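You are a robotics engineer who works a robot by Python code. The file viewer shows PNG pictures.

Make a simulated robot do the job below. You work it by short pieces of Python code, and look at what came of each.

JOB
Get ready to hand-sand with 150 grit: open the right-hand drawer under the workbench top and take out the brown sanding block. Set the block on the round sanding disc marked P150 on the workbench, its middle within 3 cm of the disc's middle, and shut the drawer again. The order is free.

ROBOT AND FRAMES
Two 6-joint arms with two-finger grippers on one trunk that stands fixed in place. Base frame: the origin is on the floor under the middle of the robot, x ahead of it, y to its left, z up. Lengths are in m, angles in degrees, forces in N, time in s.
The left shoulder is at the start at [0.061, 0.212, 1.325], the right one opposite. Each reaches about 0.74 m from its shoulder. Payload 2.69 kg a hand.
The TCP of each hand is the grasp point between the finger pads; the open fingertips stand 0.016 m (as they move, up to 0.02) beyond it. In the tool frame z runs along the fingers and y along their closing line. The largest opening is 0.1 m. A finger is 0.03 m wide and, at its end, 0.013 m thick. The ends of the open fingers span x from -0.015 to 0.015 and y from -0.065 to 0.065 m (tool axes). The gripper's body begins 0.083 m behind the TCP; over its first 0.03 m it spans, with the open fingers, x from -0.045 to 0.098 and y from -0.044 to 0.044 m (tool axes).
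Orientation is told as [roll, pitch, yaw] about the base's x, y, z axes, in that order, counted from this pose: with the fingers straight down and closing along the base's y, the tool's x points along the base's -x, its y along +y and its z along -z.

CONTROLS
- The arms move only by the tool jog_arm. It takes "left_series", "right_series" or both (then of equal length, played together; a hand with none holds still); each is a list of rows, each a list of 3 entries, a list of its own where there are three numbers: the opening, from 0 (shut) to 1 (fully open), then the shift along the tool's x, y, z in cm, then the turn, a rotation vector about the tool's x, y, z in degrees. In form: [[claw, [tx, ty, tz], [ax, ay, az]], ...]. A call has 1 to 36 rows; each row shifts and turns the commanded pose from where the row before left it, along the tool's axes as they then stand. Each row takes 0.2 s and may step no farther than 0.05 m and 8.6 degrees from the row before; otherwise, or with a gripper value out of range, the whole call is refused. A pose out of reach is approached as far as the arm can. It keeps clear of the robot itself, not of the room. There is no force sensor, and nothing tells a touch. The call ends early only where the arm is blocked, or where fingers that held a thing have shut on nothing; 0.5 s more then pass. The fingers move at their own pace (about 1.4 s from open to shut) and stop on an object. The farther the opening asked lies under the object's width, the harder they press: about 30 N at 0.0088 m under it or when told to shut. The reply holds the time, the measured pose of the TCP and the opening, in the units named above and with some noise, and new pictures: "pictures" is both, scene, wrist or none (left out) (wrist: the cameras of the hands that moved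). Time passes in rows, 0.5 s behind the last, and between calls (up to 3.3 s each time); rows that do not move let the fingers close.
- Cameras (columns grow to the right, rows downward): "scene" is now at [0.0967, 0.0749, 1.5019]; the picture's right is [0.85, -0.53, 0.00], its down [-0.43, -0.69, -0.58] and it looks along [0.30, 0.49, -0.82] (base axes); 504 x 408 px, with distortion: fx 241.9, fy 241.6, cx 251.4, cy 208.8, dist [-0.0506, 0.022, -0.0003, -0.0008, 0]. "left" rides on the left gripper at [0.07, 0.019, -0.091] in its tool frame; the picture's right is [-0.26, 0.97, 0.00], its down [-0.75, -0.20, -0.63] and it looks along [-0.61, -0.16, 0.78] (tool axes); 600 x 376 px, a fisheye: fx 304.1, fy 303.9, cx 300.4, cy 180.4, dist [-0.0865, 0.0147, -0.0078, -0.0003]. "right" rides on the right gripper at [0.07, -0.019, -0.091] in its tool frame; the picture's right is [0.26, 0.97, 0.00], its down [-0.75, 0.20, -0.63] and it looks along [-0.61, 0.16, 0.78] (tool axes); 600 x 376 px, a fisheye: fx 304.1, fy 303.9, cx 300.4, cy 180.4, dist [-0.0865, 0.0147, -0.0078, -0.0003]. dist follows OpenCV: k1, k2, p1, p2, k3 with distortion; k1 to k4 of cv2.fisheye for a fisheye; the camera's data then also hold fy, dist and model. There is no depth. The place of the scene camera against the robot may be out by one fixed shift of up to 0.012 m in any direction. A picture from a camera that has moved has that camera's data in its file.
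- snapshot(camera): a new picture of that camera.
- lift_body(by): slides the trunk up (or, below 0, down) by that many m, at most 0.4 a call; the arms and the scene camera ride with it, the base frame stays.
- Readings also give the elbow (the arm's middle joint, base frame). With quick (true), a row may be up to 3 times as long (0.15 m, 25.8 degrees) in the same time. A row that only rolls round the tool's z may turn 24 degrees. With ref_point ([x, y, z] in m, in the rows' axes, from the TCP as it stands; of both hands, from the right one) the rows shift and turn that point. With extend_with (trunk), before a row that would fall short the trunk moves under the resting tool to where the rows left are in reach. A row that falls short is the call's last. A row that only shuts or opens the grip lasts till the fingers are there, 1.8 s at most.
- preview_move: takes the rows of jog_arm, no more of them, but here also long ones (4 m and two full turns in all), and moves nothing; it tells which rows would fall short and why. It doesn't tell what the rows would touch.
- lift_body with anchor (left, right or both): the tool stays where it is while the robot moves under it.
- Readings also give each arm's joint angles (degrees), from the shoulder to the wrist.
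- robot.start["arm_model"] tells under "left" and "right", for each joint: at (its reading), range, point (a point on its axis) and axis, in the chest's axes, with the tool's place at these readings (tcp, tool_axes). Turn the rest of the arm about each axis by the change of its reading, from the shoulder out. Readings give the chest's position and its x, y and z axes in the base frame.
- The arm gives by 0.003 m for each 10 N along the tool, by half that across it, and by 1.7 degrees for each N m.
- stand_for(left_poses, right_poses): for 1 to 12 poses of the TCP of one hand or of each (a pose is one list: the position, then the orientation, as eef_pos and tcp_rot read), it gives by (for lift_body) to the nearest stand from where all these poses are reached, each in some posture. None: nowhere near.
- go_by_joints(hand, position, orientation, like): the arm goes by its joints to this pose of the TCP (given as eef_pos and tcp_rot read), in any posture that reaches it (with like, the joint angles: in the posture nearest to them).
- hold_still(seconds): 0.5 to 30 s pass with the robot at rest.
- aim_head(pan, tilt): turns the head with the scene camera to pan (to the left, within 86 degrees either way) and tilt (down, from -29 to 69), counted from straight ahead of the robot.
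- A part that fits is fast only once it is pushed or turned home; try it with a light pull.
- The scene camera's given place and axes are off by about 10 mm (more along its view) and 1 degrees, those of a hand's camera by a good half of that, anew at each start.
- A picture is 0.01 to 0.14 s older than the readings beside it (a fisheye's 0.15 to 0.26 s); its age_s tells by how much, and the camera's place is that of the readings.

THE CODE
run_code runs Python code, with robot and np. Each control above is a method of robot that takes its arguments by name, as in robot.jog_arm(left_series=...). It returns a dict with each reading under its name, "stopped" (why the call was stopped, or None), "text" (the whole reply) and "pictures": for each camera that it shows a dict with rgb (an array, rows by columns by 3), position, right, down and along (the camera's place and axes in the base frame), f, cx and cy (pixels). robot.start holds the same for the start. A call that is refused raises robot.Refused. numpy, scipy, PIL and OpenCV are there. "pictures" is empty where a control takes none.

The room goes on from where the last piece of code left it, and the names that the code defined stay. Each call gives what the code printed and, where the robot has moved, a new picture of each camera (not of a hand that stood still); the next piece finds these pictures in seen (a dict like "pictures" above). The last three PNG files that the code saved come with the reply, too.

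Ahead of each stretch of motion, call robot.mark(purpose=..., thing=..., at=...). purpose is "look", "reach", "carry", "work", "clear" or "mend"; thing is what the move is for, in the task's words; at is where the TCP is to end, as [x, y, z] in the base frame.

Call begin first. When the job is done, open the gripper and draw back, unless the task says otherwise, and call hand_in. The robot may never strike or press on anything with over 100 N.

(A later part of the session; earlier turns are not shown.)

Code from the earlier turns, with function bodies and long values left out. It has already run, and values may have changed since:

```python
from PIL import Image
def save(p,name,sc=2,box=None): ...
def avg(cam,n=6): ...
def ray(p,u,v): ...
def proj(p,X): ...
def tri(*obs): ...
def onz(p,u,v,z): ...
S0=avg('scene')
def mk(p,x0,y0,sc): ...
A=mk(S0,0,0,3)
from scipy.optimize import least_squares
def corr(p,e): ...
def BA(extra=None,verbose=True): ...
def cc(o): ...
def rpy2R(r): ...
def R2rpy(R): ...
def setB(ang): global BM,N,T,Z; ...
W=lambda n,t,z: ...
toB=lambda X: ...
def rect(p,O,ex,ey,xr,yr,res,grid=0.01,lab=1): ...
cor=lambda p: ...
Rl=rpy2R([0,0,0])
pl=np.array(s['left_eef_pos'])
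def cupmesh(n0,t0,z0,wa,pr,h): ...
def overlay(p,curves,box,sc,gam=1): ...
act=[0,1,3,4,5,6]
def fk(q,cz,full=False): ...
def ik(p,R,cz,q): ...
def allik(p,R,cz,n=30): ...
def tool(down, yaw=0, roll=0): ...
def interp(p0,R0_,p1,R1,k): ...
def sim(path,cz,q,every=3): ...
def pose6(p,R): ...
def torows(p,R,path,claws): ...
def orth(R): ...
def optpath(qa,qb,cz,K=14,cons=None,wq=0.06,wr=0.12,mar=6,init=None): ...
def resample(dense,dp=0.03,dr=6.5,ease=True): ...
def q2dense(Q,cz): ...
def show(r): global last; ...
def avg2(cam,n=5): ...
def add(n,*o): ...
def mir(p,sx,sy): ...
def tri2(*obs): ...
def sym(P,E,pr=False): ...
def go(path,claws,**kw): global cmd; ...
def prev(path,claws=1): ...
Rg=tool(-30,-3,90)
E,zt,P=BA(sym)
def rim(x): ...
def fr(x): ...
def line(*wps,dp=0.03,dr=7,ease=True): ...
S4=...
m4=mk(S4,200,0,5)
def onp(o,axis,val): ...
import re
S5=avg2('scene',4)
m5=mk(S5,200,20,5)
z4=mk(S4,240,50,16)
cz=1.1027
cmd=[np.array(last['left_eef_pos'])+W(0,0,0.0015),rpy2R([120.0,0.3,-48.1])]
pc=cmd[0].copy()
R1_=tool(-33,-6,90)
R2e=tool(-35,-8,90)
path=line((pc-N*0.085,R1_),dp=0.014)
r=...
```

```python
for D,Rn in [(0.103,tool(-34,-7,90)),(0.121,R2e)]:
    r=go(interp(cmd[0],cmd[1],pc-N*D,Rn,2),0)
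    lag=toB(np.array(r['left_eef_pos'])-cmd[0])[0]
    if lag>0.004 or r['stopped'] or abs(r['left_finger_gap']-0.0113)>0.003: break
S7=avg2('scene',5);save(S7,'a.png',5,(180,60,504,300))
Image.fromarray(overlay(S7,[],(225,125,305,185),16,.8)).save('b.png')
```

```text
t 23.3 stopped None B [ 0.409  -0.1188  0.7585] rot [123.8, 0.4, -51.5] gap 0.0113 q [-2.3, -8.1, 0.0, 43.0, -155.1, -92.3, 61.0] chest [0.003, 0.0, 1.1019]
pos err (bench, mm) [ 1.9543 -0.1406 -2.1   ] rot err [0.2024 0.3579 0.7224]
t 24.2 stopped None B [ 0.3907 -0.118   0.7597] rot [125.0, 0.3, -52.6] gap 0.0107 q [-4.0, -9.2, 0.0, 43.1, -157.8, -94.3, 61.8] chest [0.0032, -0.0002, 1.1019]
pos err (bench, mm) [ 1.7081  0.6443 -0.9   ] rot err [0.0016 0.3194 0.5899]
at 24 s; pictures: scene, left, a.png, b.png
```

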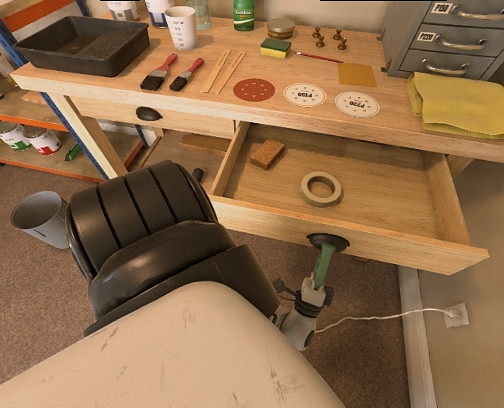

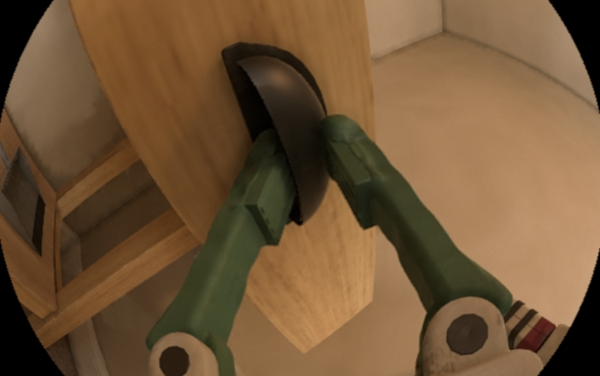

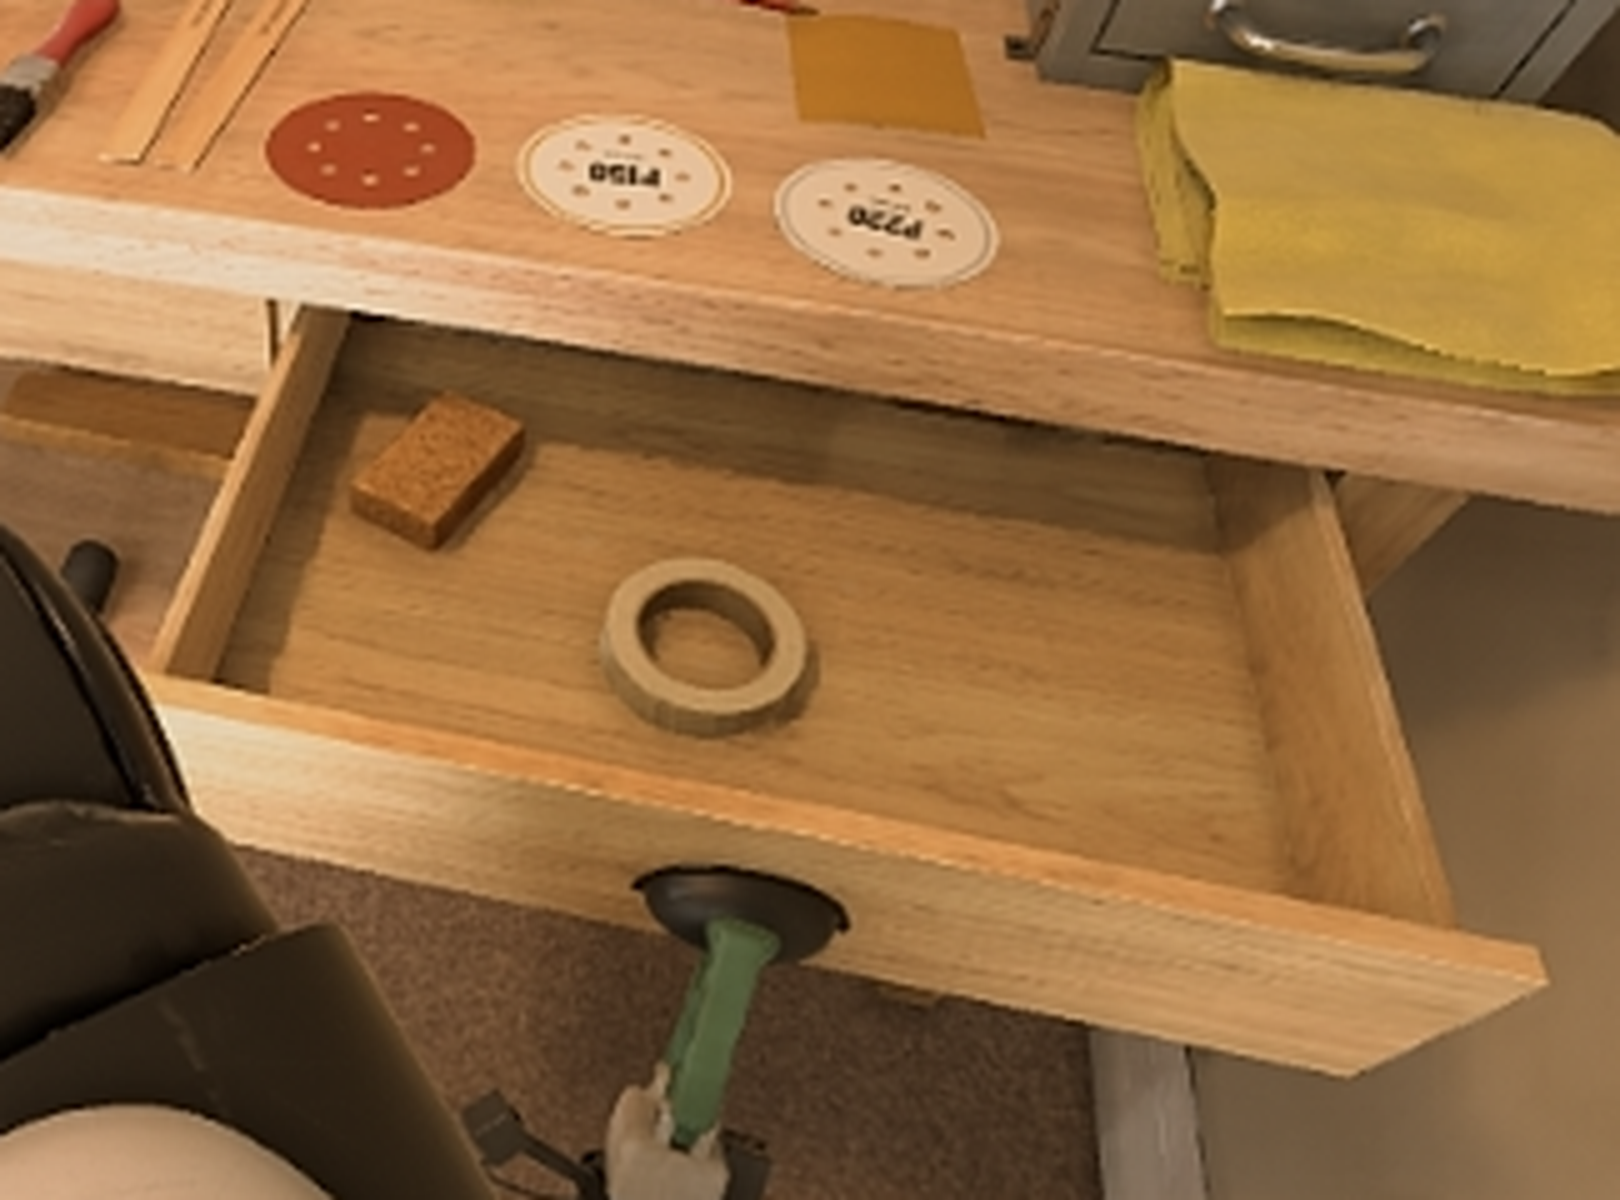

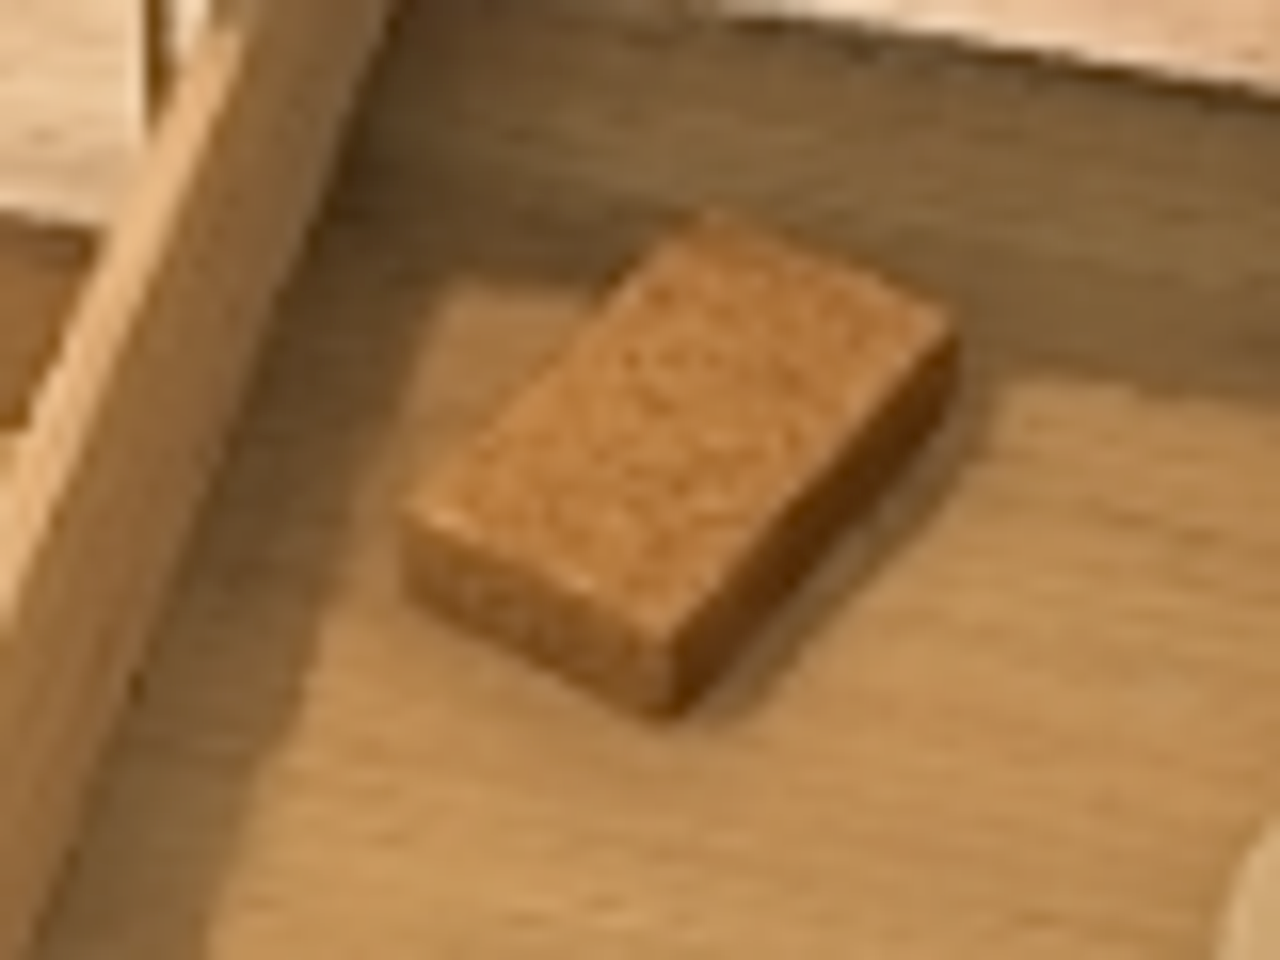

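```python
z7=mk(S7,225,125,16);m7=mk(S7,180,60,5)
def corners(x,dn=0):
    n,t,z,yw,L,Wd,H=x;u=np.array([np.cos(yw),np.sin(yw),0]);v=np.array([-np.sin(yw),np.cos(yw),0])
    return {a_+b_+c_:W(*(np.array([n+dn,t,z+H*(c_=='t')])+u*L/2*(1 if a_=='B' else -1)+v*Wd/2*(1 if b_=='L' else -1))) for a_ in 'FB' for b_ in 'LR' for c_ in 'bt'}
bo=[('FLt',z7(398,512),0),('FRt',z7(668,640),0),('BRt',z7(966,315),0),('BLt',z7(712,203),0),('FLb',z7(404,594),0),('FRb',z7(668,724),0),('BRb',z7(955,392),0),
    ('FLt',z4(330,455),.121),('FRt',z4(634,556),.121),('BRt',z4(945,305),.121),('BLt',z4(650,222),.121),('FLb',z4(334,607),.121),('FRb',z4(630,711),.121),('BRb',z4(928,447),.121),
    ('FRb',m5(370,624),.119),('FLb',m5(293,589),.119)]
def fb(x): return np.concatenate([proj(cor(o[0]),corners(x,dn)[k])[0]-o[1:] for k,o,dn in bo])
sol=least_squares(fb,[.69,.083,.725,-.33,.11,.06,.03]);blk=sol.x;print(blk,np.degrees(blk[3]),np.abs(sol.fun).max())
for k,v in corners(blk).items(): print(k,toB(v))
print('TR',onp(m7(1548,982),2,0.826),'TRback',onp(m7(1536,948),2,0.826),'BR',onp(m7(1350,1078),2,0.707))
print('side top',[onp(m7(*o),2,0.805) for o in [(160,672),(300,325)]],'floor',[onp(m7(*o),2,blk[2]) for o in [(215,682),(350,315)]])
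print('tape',onp(m7(706,636),2,0.75),onp(m7(606,640),2,0.75))
print('p150',onp(m7(624,172),2,zt))
p4=W(0.5118,-0.1184,0.76);R4=rpy2R([119.8,0.6,-48.1])
Image.fromarray(rect(cor(S4),p4,-R4[:,0],R4[:,2],(-.14,.12),(-.30,.04),0.0004,0.02)).save('a.png')
Image.fromarray(rect(cor(S0),pl,-Rl[:,0],-Rl[:,2],(-.2,.14),(-.04,.34),0.0004,0.02)).save('b.png')
```

```text
[ 0.6929  0.084   0.7257 -0.3609  0.1092  0.0609  0.0246] -20.676574439903362 0.9183119269795981
FLb [0.6526 0.1318 0.7257]
FLt [0.6526 0.1318 0.7503]
FRb [0.6311 0.0748 0.7257]
FRt [0.6311 0.0748 0.7503]
BLb [0.7547 0.0932 0.7257]
BLt [0.7547 0.0932 0.7503]
BRb [0.7332 0.0362 0.7257]
BRt [0.7332 0.0362 0.7503]
TR [ 0.4198 -0.4321  0.826 ] TRback [ 0.4352 -0.4317  0.826 ] BR [ 0.419  -0.4333  0.707 ]
side top [array([0.4482, 0.1768, 0.805 ]), array([0.7233, 0.1813, 0.805 ])] floor [array([0.5035, 0.1741, 0.7257]), array([0.8437, 0.1799, 0.7257])]
tape [ 0.5838 -0.0911  0.75  ] [ 0.5672 -0.0366  0.75  ]
p150 [0.8111 0.0054 0.8812]
at 24 s; pictures: a.png, b.png
```

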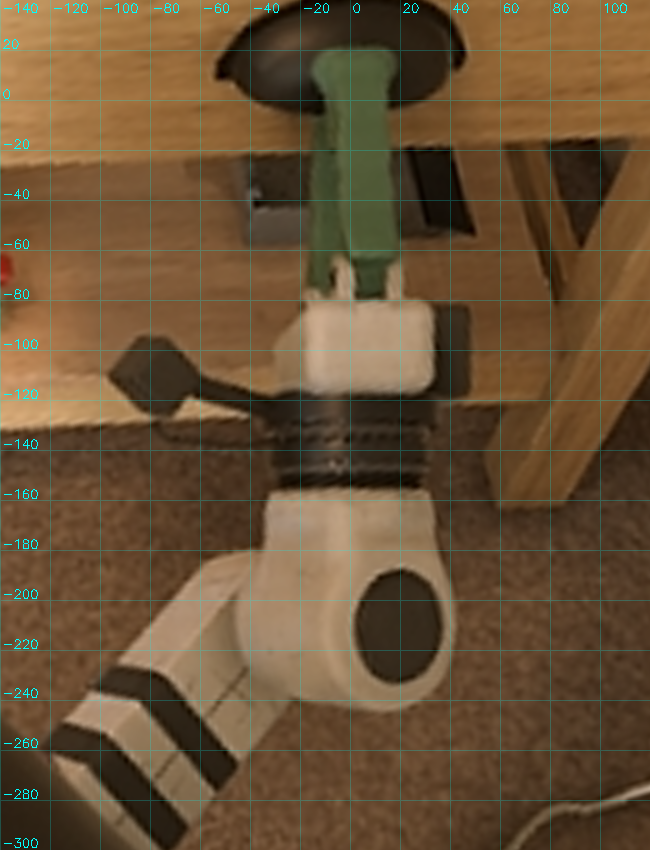

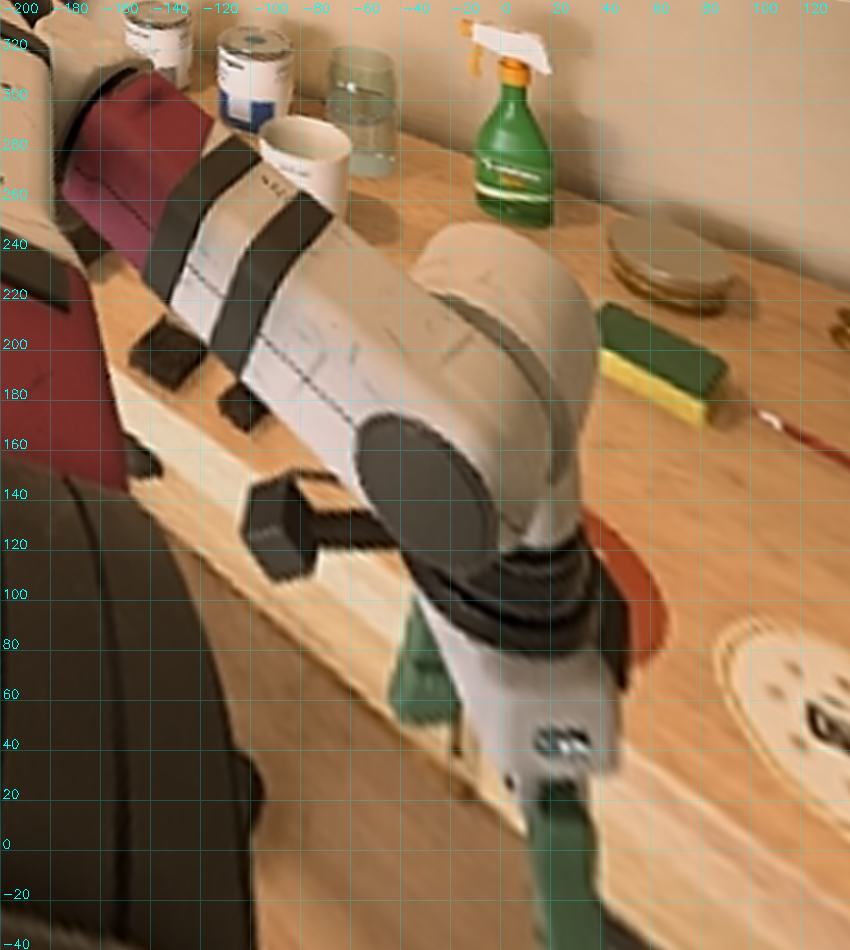

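```python
def boxes(nf):
    return {'top':([0.712,-0.55,0.830],[1.33,1.0,0.882]),'front':([nf,-0.434,0.705],[nf+0.018,0.195,0.828]),
            'sideL':([nf,0.174,0.715],[1.0,0.188,0.808]),'floor':([nf,-0.42,0.712],[1.0,0.188,0.7257]),
            'cup':([nf-0.028,-0.165,0.75],[nf,-0.073,0.787]),'tape':([nf+0.105,-0.15,0.72],[nf+0.225,-0.032,0.752]),
            'ldrawer':([0.74,0.2,0.70],[1.2,0.9,0.83])}
def spheres(p,R,J,gap=0.08,AXS=None):
    S=[]
    for sg in (1,-1):
        for x in (-.008,.008): S.append((x,sg*(gap/2+.0065),0.0125,.007))
        for u in (.3,.6,1.): S.append((0,sg*((gap/2+.0065)*(1-u)+.033*u),0.0125-.087*u,.014))
    S+=[(0.08,0.022,-0.105,.02),(0.05,0.013,-0.12,.012),(0.07,0.02,-0.133,.006),(0,.02,-.1,.033),(0,-.02,-.1,.033),(-.03,.015,-.095,.02),(-.03,-.015,-.095,.02),(0,0,-.14,.036),(0,0,-.17,.036),(0,0,-.205,.05)]
    S=np.array(S);C=p+S[:,:3]@R.T;rad=list(S[:,3]);C=list(C)
    if J is not None:
        for u in (0,.25,.5,.75,1): C.append(J[3]*(1-u)+J[5]*u);rad.append(.07 if u<.3 else .06)
        for u in (.4,.7): C.append(J[1]*(1-u)+J[3]*u);rad.append(.07)
    return np.array(C)@BM,np.array(rad)
def clear(p,R,J,bx,gap=0.08):
    C,rad=spheres(p,R,J,gap);out={}
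    for k,(lo,hi) in bx.items():
        d=np.maximum(np.array(lo)-C,C-np.array(hi));sd=np.linalg.norm(np.maximum(d,0),axis=1)+np.minimum(d.max(1),0)-rad
        out[k]=sd
    return out
def simc(path,cz,q,bx,gap=0.08,every=1):
    for i,(p,R) in enumerate(path):
        q2,e=ik(p,R,cz,q);d=np.abs(q2-q).max();q=q2;J=fk(q,cz,True)[2]
        c_=clear(p,R,J,bx(i) if callable(bx) else bx,gap);m=sorted((v.min(),k,v.argmin()) for k,v in c_.items())[:3]
        if i%every==0 or i==len(path)-1: print(i,toB(p).round(3),toB(R[:,2]).round(2),q[act].round(0),'e%.3f s%.0f'%(e,d),' '.join('%s:%d(%d)'%(k,v*1000,j) for v,k,j in m))
    return q
bx=boxes(0.419)
pe=cmd[0].copy()
rel=[(pe+W(-0.001,0,-0.001),R2e),(pe+W(-0.002,0,-0.002),R2e),(pe+W(-0.006,0.001,-0.005),tool(-35,-8,90)),(pe+W(-0.013,0.008,-0.008),tool(-37,-6,90)),(pe+W(-0.022,0.025,-0.006),tool(-39,-1,90)),(pe+W(-0.028,0.048,0.003),tool(-40,6,90)),(pe+W(-0.03,0.065,0.015),tool(-41,10,90))]
prev(rel,0.35)
qr=simc(rel,cz,np.array(last['left_joint angles']),bx,0.035)
```

```text
7 every row is in reach
0 [ 0.388 -0.119  0.76 ] [ 0.81 -0.11  0.57] [  -4.   -9.   42. -158.  -95.   62.] e0.000 s1 cup:-4(5) front:0(6) floor:13(7)
1 [ 0.387 -0.119  0.759] [ 0.81 -0.11  0.57] [  -3.   -9.   42. -158.  -95.   63.] e0.000 s1 cup:-3(5) front:0(6) floor:14(7)
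2 [ 0.383 -0.118  0.756] [ 0.81 -0.11  0.57] [  -3.   -9.   40. -158.  -97.   63.] e0.000 s2 cup:0(5) front:4(6) floor:13(6)
3 [ 0.376 -0.111  0.753] [ 0.79 -0.08  0.6 ] [  -1.   -9.   33. -156. -104.   63.] e0.000 s7 cup:2(5) front:10(6) floor:16(6)
4 [ 0.367 -0.094  0.755] [ 0.78 -0.01  0.63] [  -0.   -9.   30. -153. -110.   62.] e0.000 s6 cup:0(5) front:20(6) floor:25(6)
5 [ 0.361 -0.071  0.764] [0.76 0.08 0.64] [  -4.  -10.   36. -151. -111.   58.] e0.000 s6 cup:-2(5) front:25(5) floor:35(5)
6 [ 0.359 -0.054  0.776] [0.74 0.13 0.66] [  -8.  -10.   44. -151. -109.   55.] e0.000 s8 cup:9(5) front:26(5) floor:42(7)
at 24 s; pictures: scene
```

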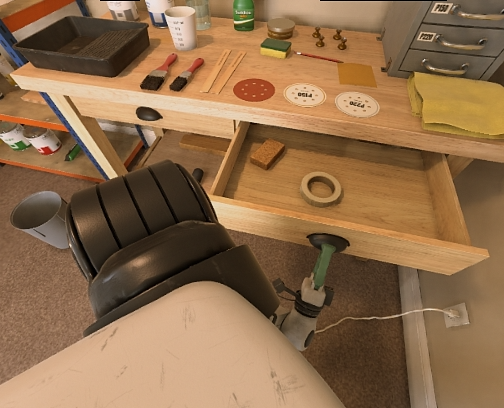

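```python
rel=[(pe+W(0,0,-0.001),R2e),(pe+W(0,0,-0.001),R2e),(pe+W(-0.001,0,-0.002),R2e),(pe+W(-0.004,0.001,-0.005),tool(-35,-8,90)),(pe+W(-0.011,0.008,-0.009),tool(-36,-6,90)),(pe+W(-0.019,0.026,-0.009),tool(-37,-2,90)),(pe+W(-0.025,0.05,-0.003),tool(-38,3,90)),(pe+W(-0.028,0.07,0.008),tool(-39,7,90)),(pe+W(-0.029,0.078,0.018),tool(-39,8,90))]
qr=simc(rel,cz,np.array(last['left_joint angles']),bx,0.035)
h=0.08;cz2=cz+h
qa,e=ik(rel[-1][0]+Z*h,rel[-1][1],cz2,qr)
Rb=tool(52,-16,0);pb=W(0.686,0.086,0.7525);preb=pb-Rb[:,2]*0.05+Z*0.03
qb,e=ik(preb,Rb,cz2,[0,40,0,80,23,-44,28]);print(qa,qb,e,toB(preb))
def cons(p,R,J,u):
    c_=clear(p,R,J,bx,0.06)
    return [6*np.linalg.norm(np.maximum(0,0.028-c_[k])) for k in ('top','front','sideL')]+[3*max(0,0.2-toB(J[5])[0]),3*max(0,0.17-J[3][1])]
Q=optpath(qa,qb,cz2,K=16,cons=cons,wq=0.05,mar=8)
dense=q2dense(Q,cz2);dense[0]=(rel[-1][0]+Z*h,rel[-1][1]);dense[-1]=(preb,Rb)
swing=resample(dense,0.032,7.5)
simc(swing,cz2,qa,bx,0.06)
prev(rel[3:]+[(p-Z*h,R) for p,R in swing],0.6)
```

```text
0 [ 0.389 -0.119  0.76 ] [ 0.81 -0.11  0.57] [  -4.   -9.   42. -158.  -95.   62.] e0.000 s1 cup:-4(5) front:-1(6) floor:12(7)
1 [ 0.389 -0.119  0.76 ] [ 0.81 -0.11  0.57] [  -4.   -9.   42. -158.  -95.   62.] e0.000 s0 cup:-4(5) front:-1(6) floor:12(7)
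2 [ 0.388 -0.119  0.759] [ 0.81 -0.11  0.57] [  -3.   -9.   42. -158.  -95.   63.] e0.000 s1 cup:-3(5) front:0(6) floor:13(7)
3 [ 0.385 -0.118  0.756] [ 0.81 -0.11  0.57] [  -3.   -9.   40. -158.  -96.   63.] e0.000 s2 cup:0(5) front:2(6) floor:12(6)
4 [ 0.378 -0.111  0.752] [ 0.8  -0.08  0.59] [  -1.   -9.   35. -156. -102.   63.] e0.000 s5 cup:3(5) front:9(6) floor:14(6)
5 [ 0.37  -0.093  0.752] [ 0.8  -0.03  0.6 ] [  -2.   -9.   34. -154. -106.   62.] e0.000 s4 cup:3(5) front:17(6) floor:21(6)
6 [ 0.364 -0.069  0.758] [0.79 0.04 0.62] [  -6.  -10.   39. -152. -107.   60.] e0.000 s5 cup:-2(5) front:22(5) floor:29(5)
7 [ 0.361 -0.049  0.769] [0.77 0.09 0.63] [ -10.  -10.   46. -151. -106.   57.] e0.000 s7 cup:12(5) front:25(5) floor:38(5)
8 [ 0.36  -0.041  0.779] [0.77 0.11 0.63] [ -14.  -10.   52. -152. -102.   56.] e0.000 s7 cup:21(5) front:26(5) floor:43(7)
[ -13.6236  -10.158     0.       52.403  -152.3648 -102.3659   55.9982] [-10.6332  46.618    0.     102.3328  21.6578 -58.0678  41.9814] 1.4903003879345265e-05 [0.6564 0.0945 0.8219]
0 [ 0.363 -0.034  0.868] [0.77 0.07 0.64] [ -17.   -9.   59. -154.  -98.   58.] e0.000 s6 front:22(5) cup:45(8) floor:96(8)
1 [ 0.372 -0.021  0.884] [0.79 0.02 0.62] [ -23.   -8.   71. -156.  -88.   61.] e0.000 s13 front:26(7) cup:60(8) floor:106(14)
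2 [ 0.388 -0.006  0.899] [ 0.84 -0.01  0.54] [ -30.   -7.   84. -155.  -75.   65.] e0.000 s13 front:27(7) cup:76(14) floor:113(14)
3 [0.405 0.005 0.906] [ 0.89 -0.    0.45] [ -33.   -7.   92. -150.  -65.   66.] e0.000 s10 front:28(7) cup:82(14) floor:118(14)
4 [0.422 0.014 0.909] [0.94 0.02 0.35] [ -34.   -7.   97. -144.  -56.   65.] e0.000 s8 front:28(8) cup:87(14) floor:122(14)
5 [0.437 0.021 0.91 ] [0.97 0.04 0.25] [ -35.   -6.  102. -136.  -49.   62.] e0.000 s8 front:27(8) cup:92(14) sideL:115(10)
6 [0.454 0.029 0.909] [0.99 0.06 0.15] [ -34.   -6.  105. -125.  -44.   57.] e0.000 s10 front:29(8) cup:97(14) sideL:106(10)
7 [0.472 0.036 0.906] [1.   0.06 0.05] [ -33.   -4.  107. -113.  -40.   50.] e0.000 s13 front:30(8) sideL:95(10) cup:102(14)
8 [0.491 0.044 0.902] [ 1.    0.06 -0.04] [-31.  -3. 109. -98. -39.  42.] e0.000 s14 front:33(14) sideL:83(10) cup:109(14)
9 [0.51  0.051 0.896] [ 0.99  0.05 -0.13] [-28.  -0. 111. -83. -40.  35.] e0.000 s15 front:32(14) sideL:72(10) cup:117(14)
10 [0.53  0.058 0.89 ] [ 0.98  0.04 -0.22] [-25.   3. 113. -68. -42.  28.] e0.000 s15 front:30(10) sideL:64(10) tape:118(7)
11 [0.549 0.064 0.883] [ 0.95  0.03 -0.31] [-23.   8. 115. -54. -47.  24.] e0.000 s14 front:27(10) sideL:59(10) tape:115(6)
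12 [0.566 0.069 0.875] [ 0.92  0.01 -0.4 ] [-21.  13. 116. -41. -53.  22.] e0.000 s13 front:27(10) sideL:55(10) floor:109(6)
13 [0.583 0.074 0.866] [ 0.88 -0.02 -0.47] [-19.  19. 116. -30. -57.  25.] e0.000 s10 front:30(10) sideL:49(10) top:97(0)
14 [0.598 0.079 0.857] [ 0.84 -0.05 -0.55] [-18.  26. 115. -20. -59.  30.] e0.000 s10 front:37(10) sideL:44(10) top:81(0)
15 [0.614 0.083 0.848] [ 0.78 -0.07 -0.62] [-16.  32. 113. -10. -61.  34.] e0.000 s10 sideL:40(10) front:47(10) top:65(0)
16 [0.628 0.087 0.839] [ 0.72 -0.1  -0.68] [-15.  37. 111.   1. -61.  38.] e0.000 s10 sideL:37(10) top:50(0) front:59(10)
17 [0.643 0.091 0.83 ] [ 0.66 -0.13 -0.74] [-13.  42. 107.  11. -60.  41.] e0.000 s10 sideL:35(10) top:37(0) front:72(10)
18 [0.652 0.093 0.824] [ 0.61 -0.16 -0.77] [-11.  45. 104.  18. -59.  42.] e0.000 s7 top:29(0) sideL:33(10) floor:75(6)
19 [0.656 0.094 0.822] [ 0.59 -0.17 -0.79] [-11.  47. 102.  22. -58.  42.] e0.000 s3 top:27(0) sideL:32(10) floor:74(1)
26 every row is in reach
at 24 s; pictures: scene
```

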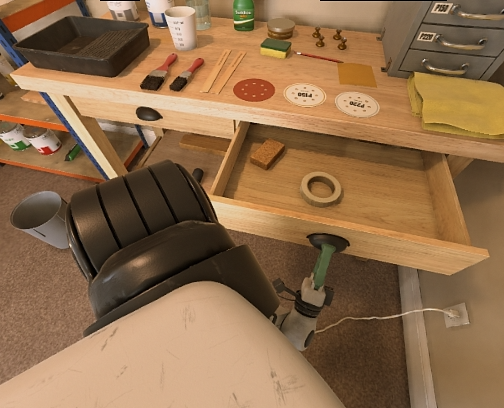

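```python
robot.mark(purpose='clear',thing='right-hand drawer',at=[float(x) for x in rel[-1][0]])
path=[tuple(cmd)]+rel[2:]
r=go(path,[0.24,0.30,0.36]+[0.36]*(len(path)-3))
```

```text
t 26.9 stopped None B [ 0.3609 -0.0399  0.7784] rot [128.9, -0.3, -37.4] gap 0.0363 q [-13.9, -10.2, 0.0, 53.1, -152.4, -101.9, 56.3] chest [0.0003, -0.0008, 1.103]
pos err (bench, mm) [ 0.8782  0.7466 -0.2   ] rot err [ 0.1005  0.0331 -0.359 ]
at 27 s; pictures: scene, left
```

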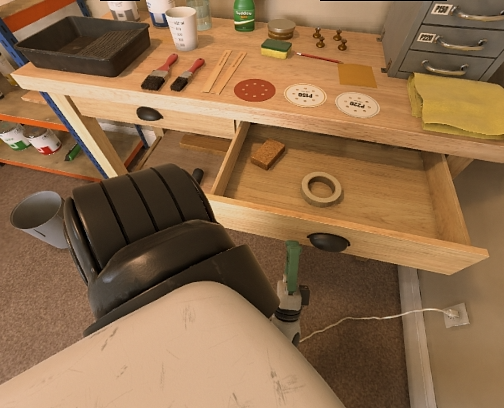

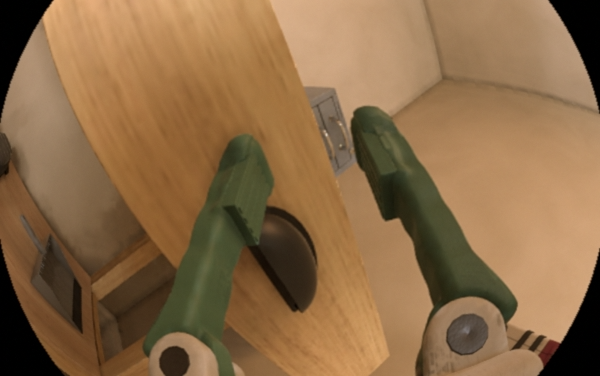

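```python
robot.mark(purpose='reach',thing='brown sanding block',at=[float(x) for x in pb])
r=robot.lift_body(by=0.08);show(r)
cz=r['chest position'][2]
cmd=[np.array(r['left_eef_pos'])+Z*0.0005,rpy2R(r['left_tcp_rot'])]
print(toB(cmd[0]-rel[-1][0]))
r=prev(swing,0.6)
if 'every row' in r['text']:
    r=go(swing,np.interp(np.arange(len(swing)),[4,17],[0.36,0.86]))
    S8=avg2('scene',3);L8=avg2('left',5)
    cs=corners(blk);edges=[np.array([cs[k+c_] for k in ('FL','FR','BR','BL','FL')]) for c_ in 'bt']
    Image.fromarray(overlay(cor(L8),edges,(100,0,520,376),3.4,.8)).save('a.png')
```

```text
t 28.4 stopped None B [ 0.3604 -0.0398  0.859 ] rot [129.0, -0.3, -37.4] gap 0.0363 q [-13.9, -10.1, 0.0, 53.1, -152.4, -102.0, 56.3] chest [-0.0002, -0.0, 1.1829]
[0.0004 0.0008 0.0809]
20 every row is in reach
t 32.9 stopped None B [0.6564 0.0944 0.8207] rot [0.1, -38.3, 29.1] gap 0.0862 q [-10.9, 46.7, 0.0, 102.5, 21.2, -57.9, 42.5] chest [-0.0007, 0.0001, 1.1829]
pos err (bench, mm) [-0.045  -0.0572 -1.2005] rot err [-0.2853 -0.2998 -0.2362]
at 33 s; pictures: scene, right, left, a.png
```

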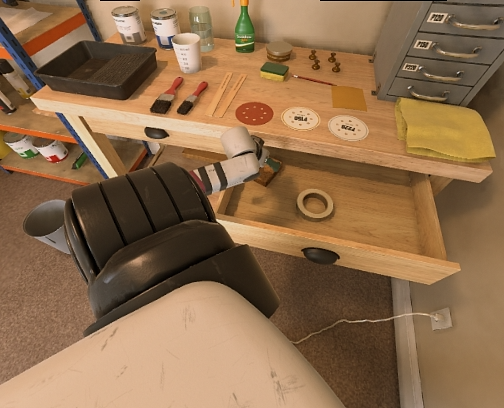

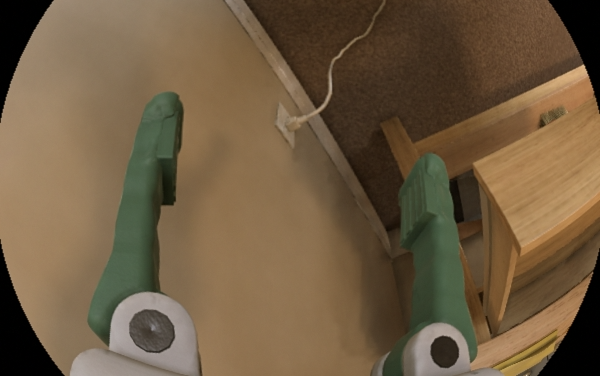

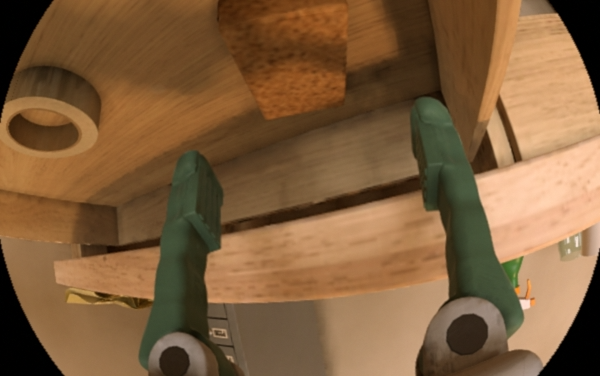

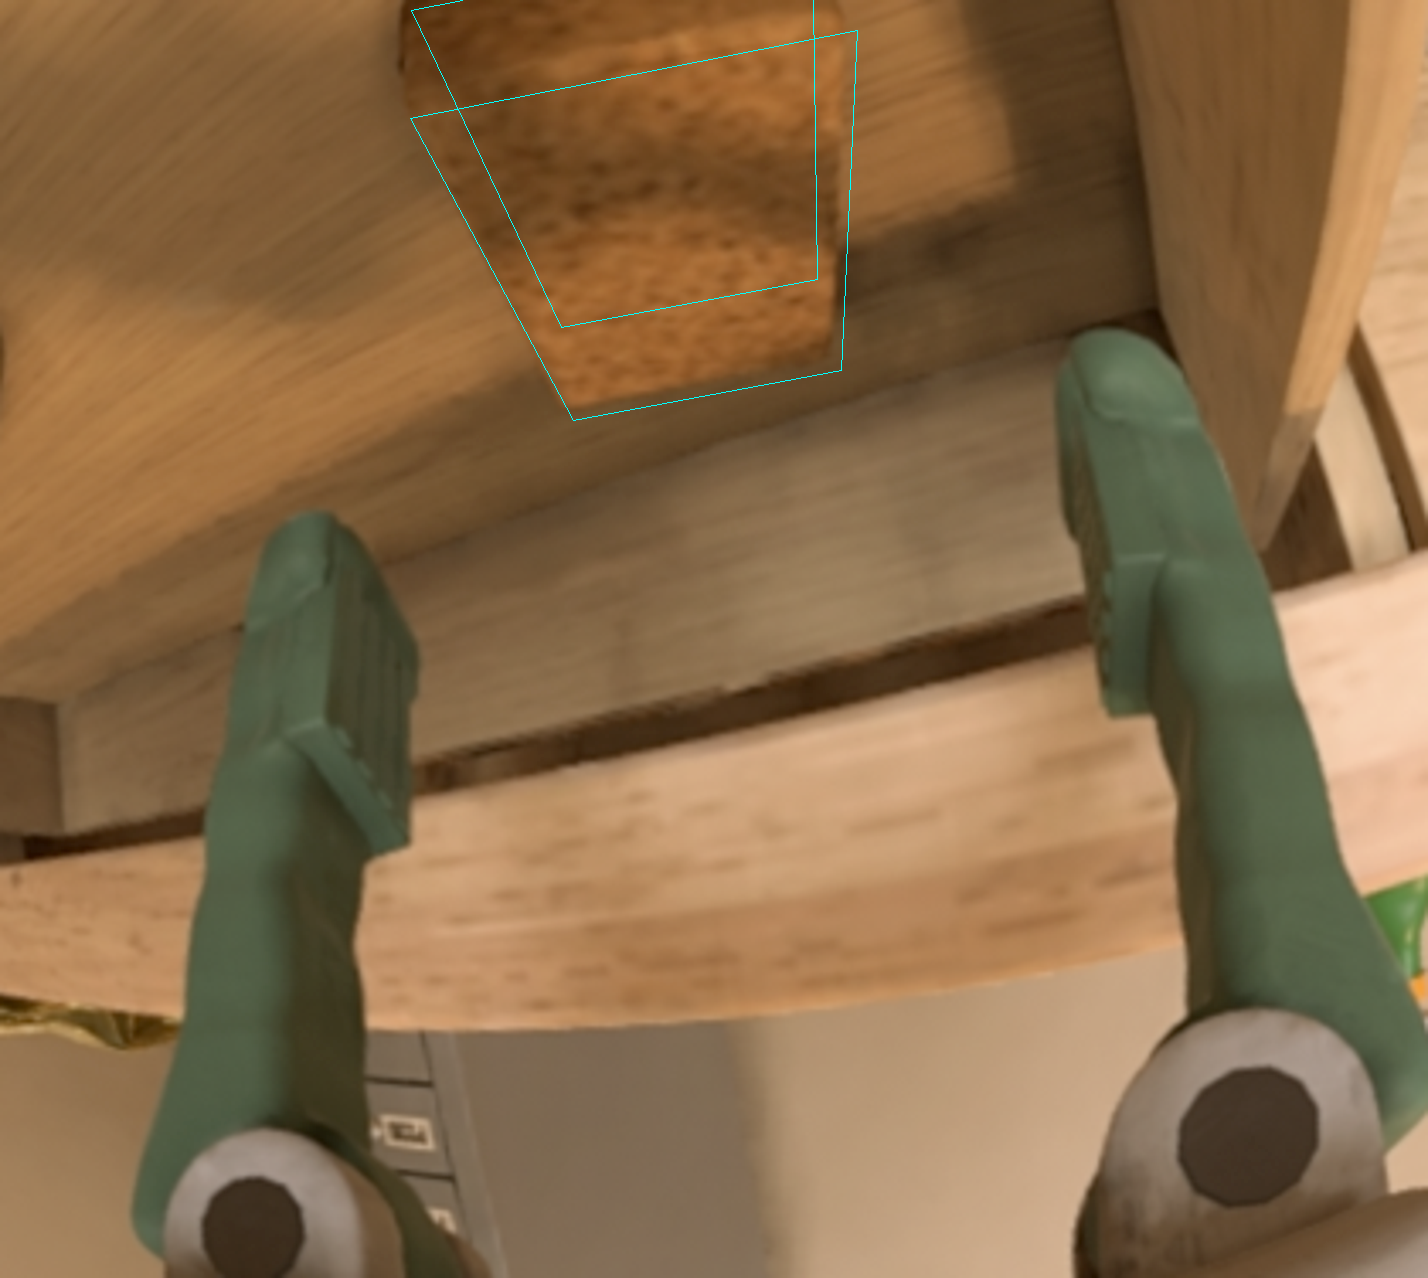

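```python
z8=mk(L8,100,0,3.4)
bo+=[('BRt',z8(565,410),0),('BLt',z8(833,355),0),('FRt',z8(403,105),0),('FLt',z8(848,8),0)]
sol=least_squares(fb,blk);blk=sol.x;print(blk,np.degrees(blk[3]),sol.fun.round(1))
print('side floor',[onp(z8(*o),2,blk[2]) for o in [(1115,5),(1158,310)]],'side top inner',[onp(z8(*o),2,0.805) for o in [(1350,5),(1290,410)]])
print('bench lower edge',[onp(z8(*o),0,0.713) for o in [(415,797),(1090,645)]],'upper',[onp(z8(*o),0,0.713) for o in [(500,1030),(1000,982)]])
pb=W(blk[0]-0.007,blk[1]+0.0025,0.7515);Rb=tool(52,-17,0)
path=line((pb,Rb),dp=0.016)
simc(path,cz,np.array(last['left_joint angles']),bx,0.08);prev(path)
```

```text
[ 0.6909  0.084   0.7271 -0.3615  0.1089  0.0608  0.0213] -20.710866015608424 [ 0.2  0.5  0.   0.7 -0.4  0.7 -0.6  0.5 -0.1  0.3 -0.3  0.3 -0.4  0.9  0.2  1.5  0.2  2.  -0.   1.2  0.3  0.5 -0.3 -0.7 -0.3 -0.3 -0.1 -0.4 -0.3  0.1 -0.1
  0.2  0.5 -0.2  0.8  1.2 -0.5 -0.8 -0.1  1.6]
side floor [array([0.6899, 0.1756, 0.7271]), array([0.8257, 0.1752, 0.7271])] side top inner [array([0.6042, 0.1718, 0.805 ]), array([0.6945, 0.1736, 0.805 ])]
bench lower edge [array([ 0.713 , -0.0031,  0.8283]), array([0.713 , 0.1333, 0.8279])] upper [array([0.713 , 0.0098, 0.8787]), array([0.713 , 0.1094, 0.8781])]
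0 [0.659 0.094 0.816] [ 0.59 -0.17 -0.79] [-10.  46. 101.  21. -57.  41.] e0.000 s2 top:25(0) sideL:27(2) floor:68(1)
1 [0.663 0.093 0.806] [ 0.59 -0.17 -0.79] [ -9.  44.  98.  21. -56.  39.] e0.000 s3 sideL:20(10) top:29(0) floor:58(1)
2 [0.668 0.091 0.793] [ 0.59 -0.17 -0.79] [ -7.  42.  94.  20. -54.  37.] e0.000 s4 sideL:11(10) top:34(2) floor:45(1)
3 [0.673 0.09  0.779] [ 0.59 -0.18 -0.79] [ -5.  40.  89.  20. -51.  34.] e0.000 s4 sideL:7(10) floor:31(6) top:39(2)
4 [0.679 0.088 0.765] [ 0.59 -0.18 -0.79] [ -3.  39.  85.  20. -49.  32.] e0.000 s5 sideL:8(10) floor:17(1) top:42(15)
5 [0.682 0.087 0.756] [ 0.59 -0.18 -0.79] [ -2.  38.  81.  20. -47.  30.] e0.000 s3 floor:8(1) sideL:8(10) top:38(15)
6 [0.684 0.086 0.752] [ 0.59 -0.18 -0.79] [ -1.  37.  80.  20. -46.  30.] e0.000 s1 floor:4(6) sideL:9(10) top:37(15)
7 every row is in reach
at 33 s; pictures: scene
```

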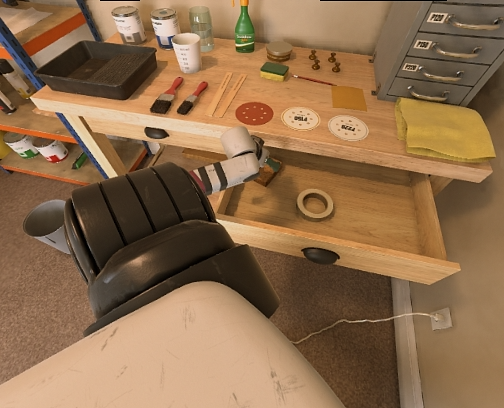

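```python
pb=W(blk[0]-0.007,blk[1]+0.002,0.7512);Rb=tool(52,-16,0)
path=line((pb,Rb),dp=0.016)
cl=list(np.linspace(0.86,0.78,len(path)))+[0.5,0.5]
path+=[path[-1]]*2
robot.mark(purpose='reach',thing='brown sanding block',at=[float(x) for x in pb])
r=go(path,cl);pgr=np.array(r['left_eef_pos']);Rgr=rpy2R(r['left_tcp_rot'])
L9=avg2('left',4);S9=avg2('scene',3)
cs=corners(blk);edges=[np.array([cs[k+c_] for k in ('FL','FR','BR','BL','FL')]) for c_ in 'bt']
Image.fromarray(overlay(cor(L9),edges,(60,0,560,376),3,.7)).save('a.png')
save(S9,'b.png',7,(180,100,360,250))
```

```text
t 35.5 stopped None B [0.6838 0.0868 0.75  ] rot [-0.1, -38.1, 29.1] gap 0.065 q [-1.2, 37.0, 0.0, 80.0, 18.6, -46.6, 31.5] chest [-0.0005, 0.0002, 1.1829]
pos err (bench, mm) [-0.1429  0.8558 -1.2   ] rot err [-0.0849 -0.1002 -0.2362]
at 36 s; pictures: scene, left, a.png, b.png
```

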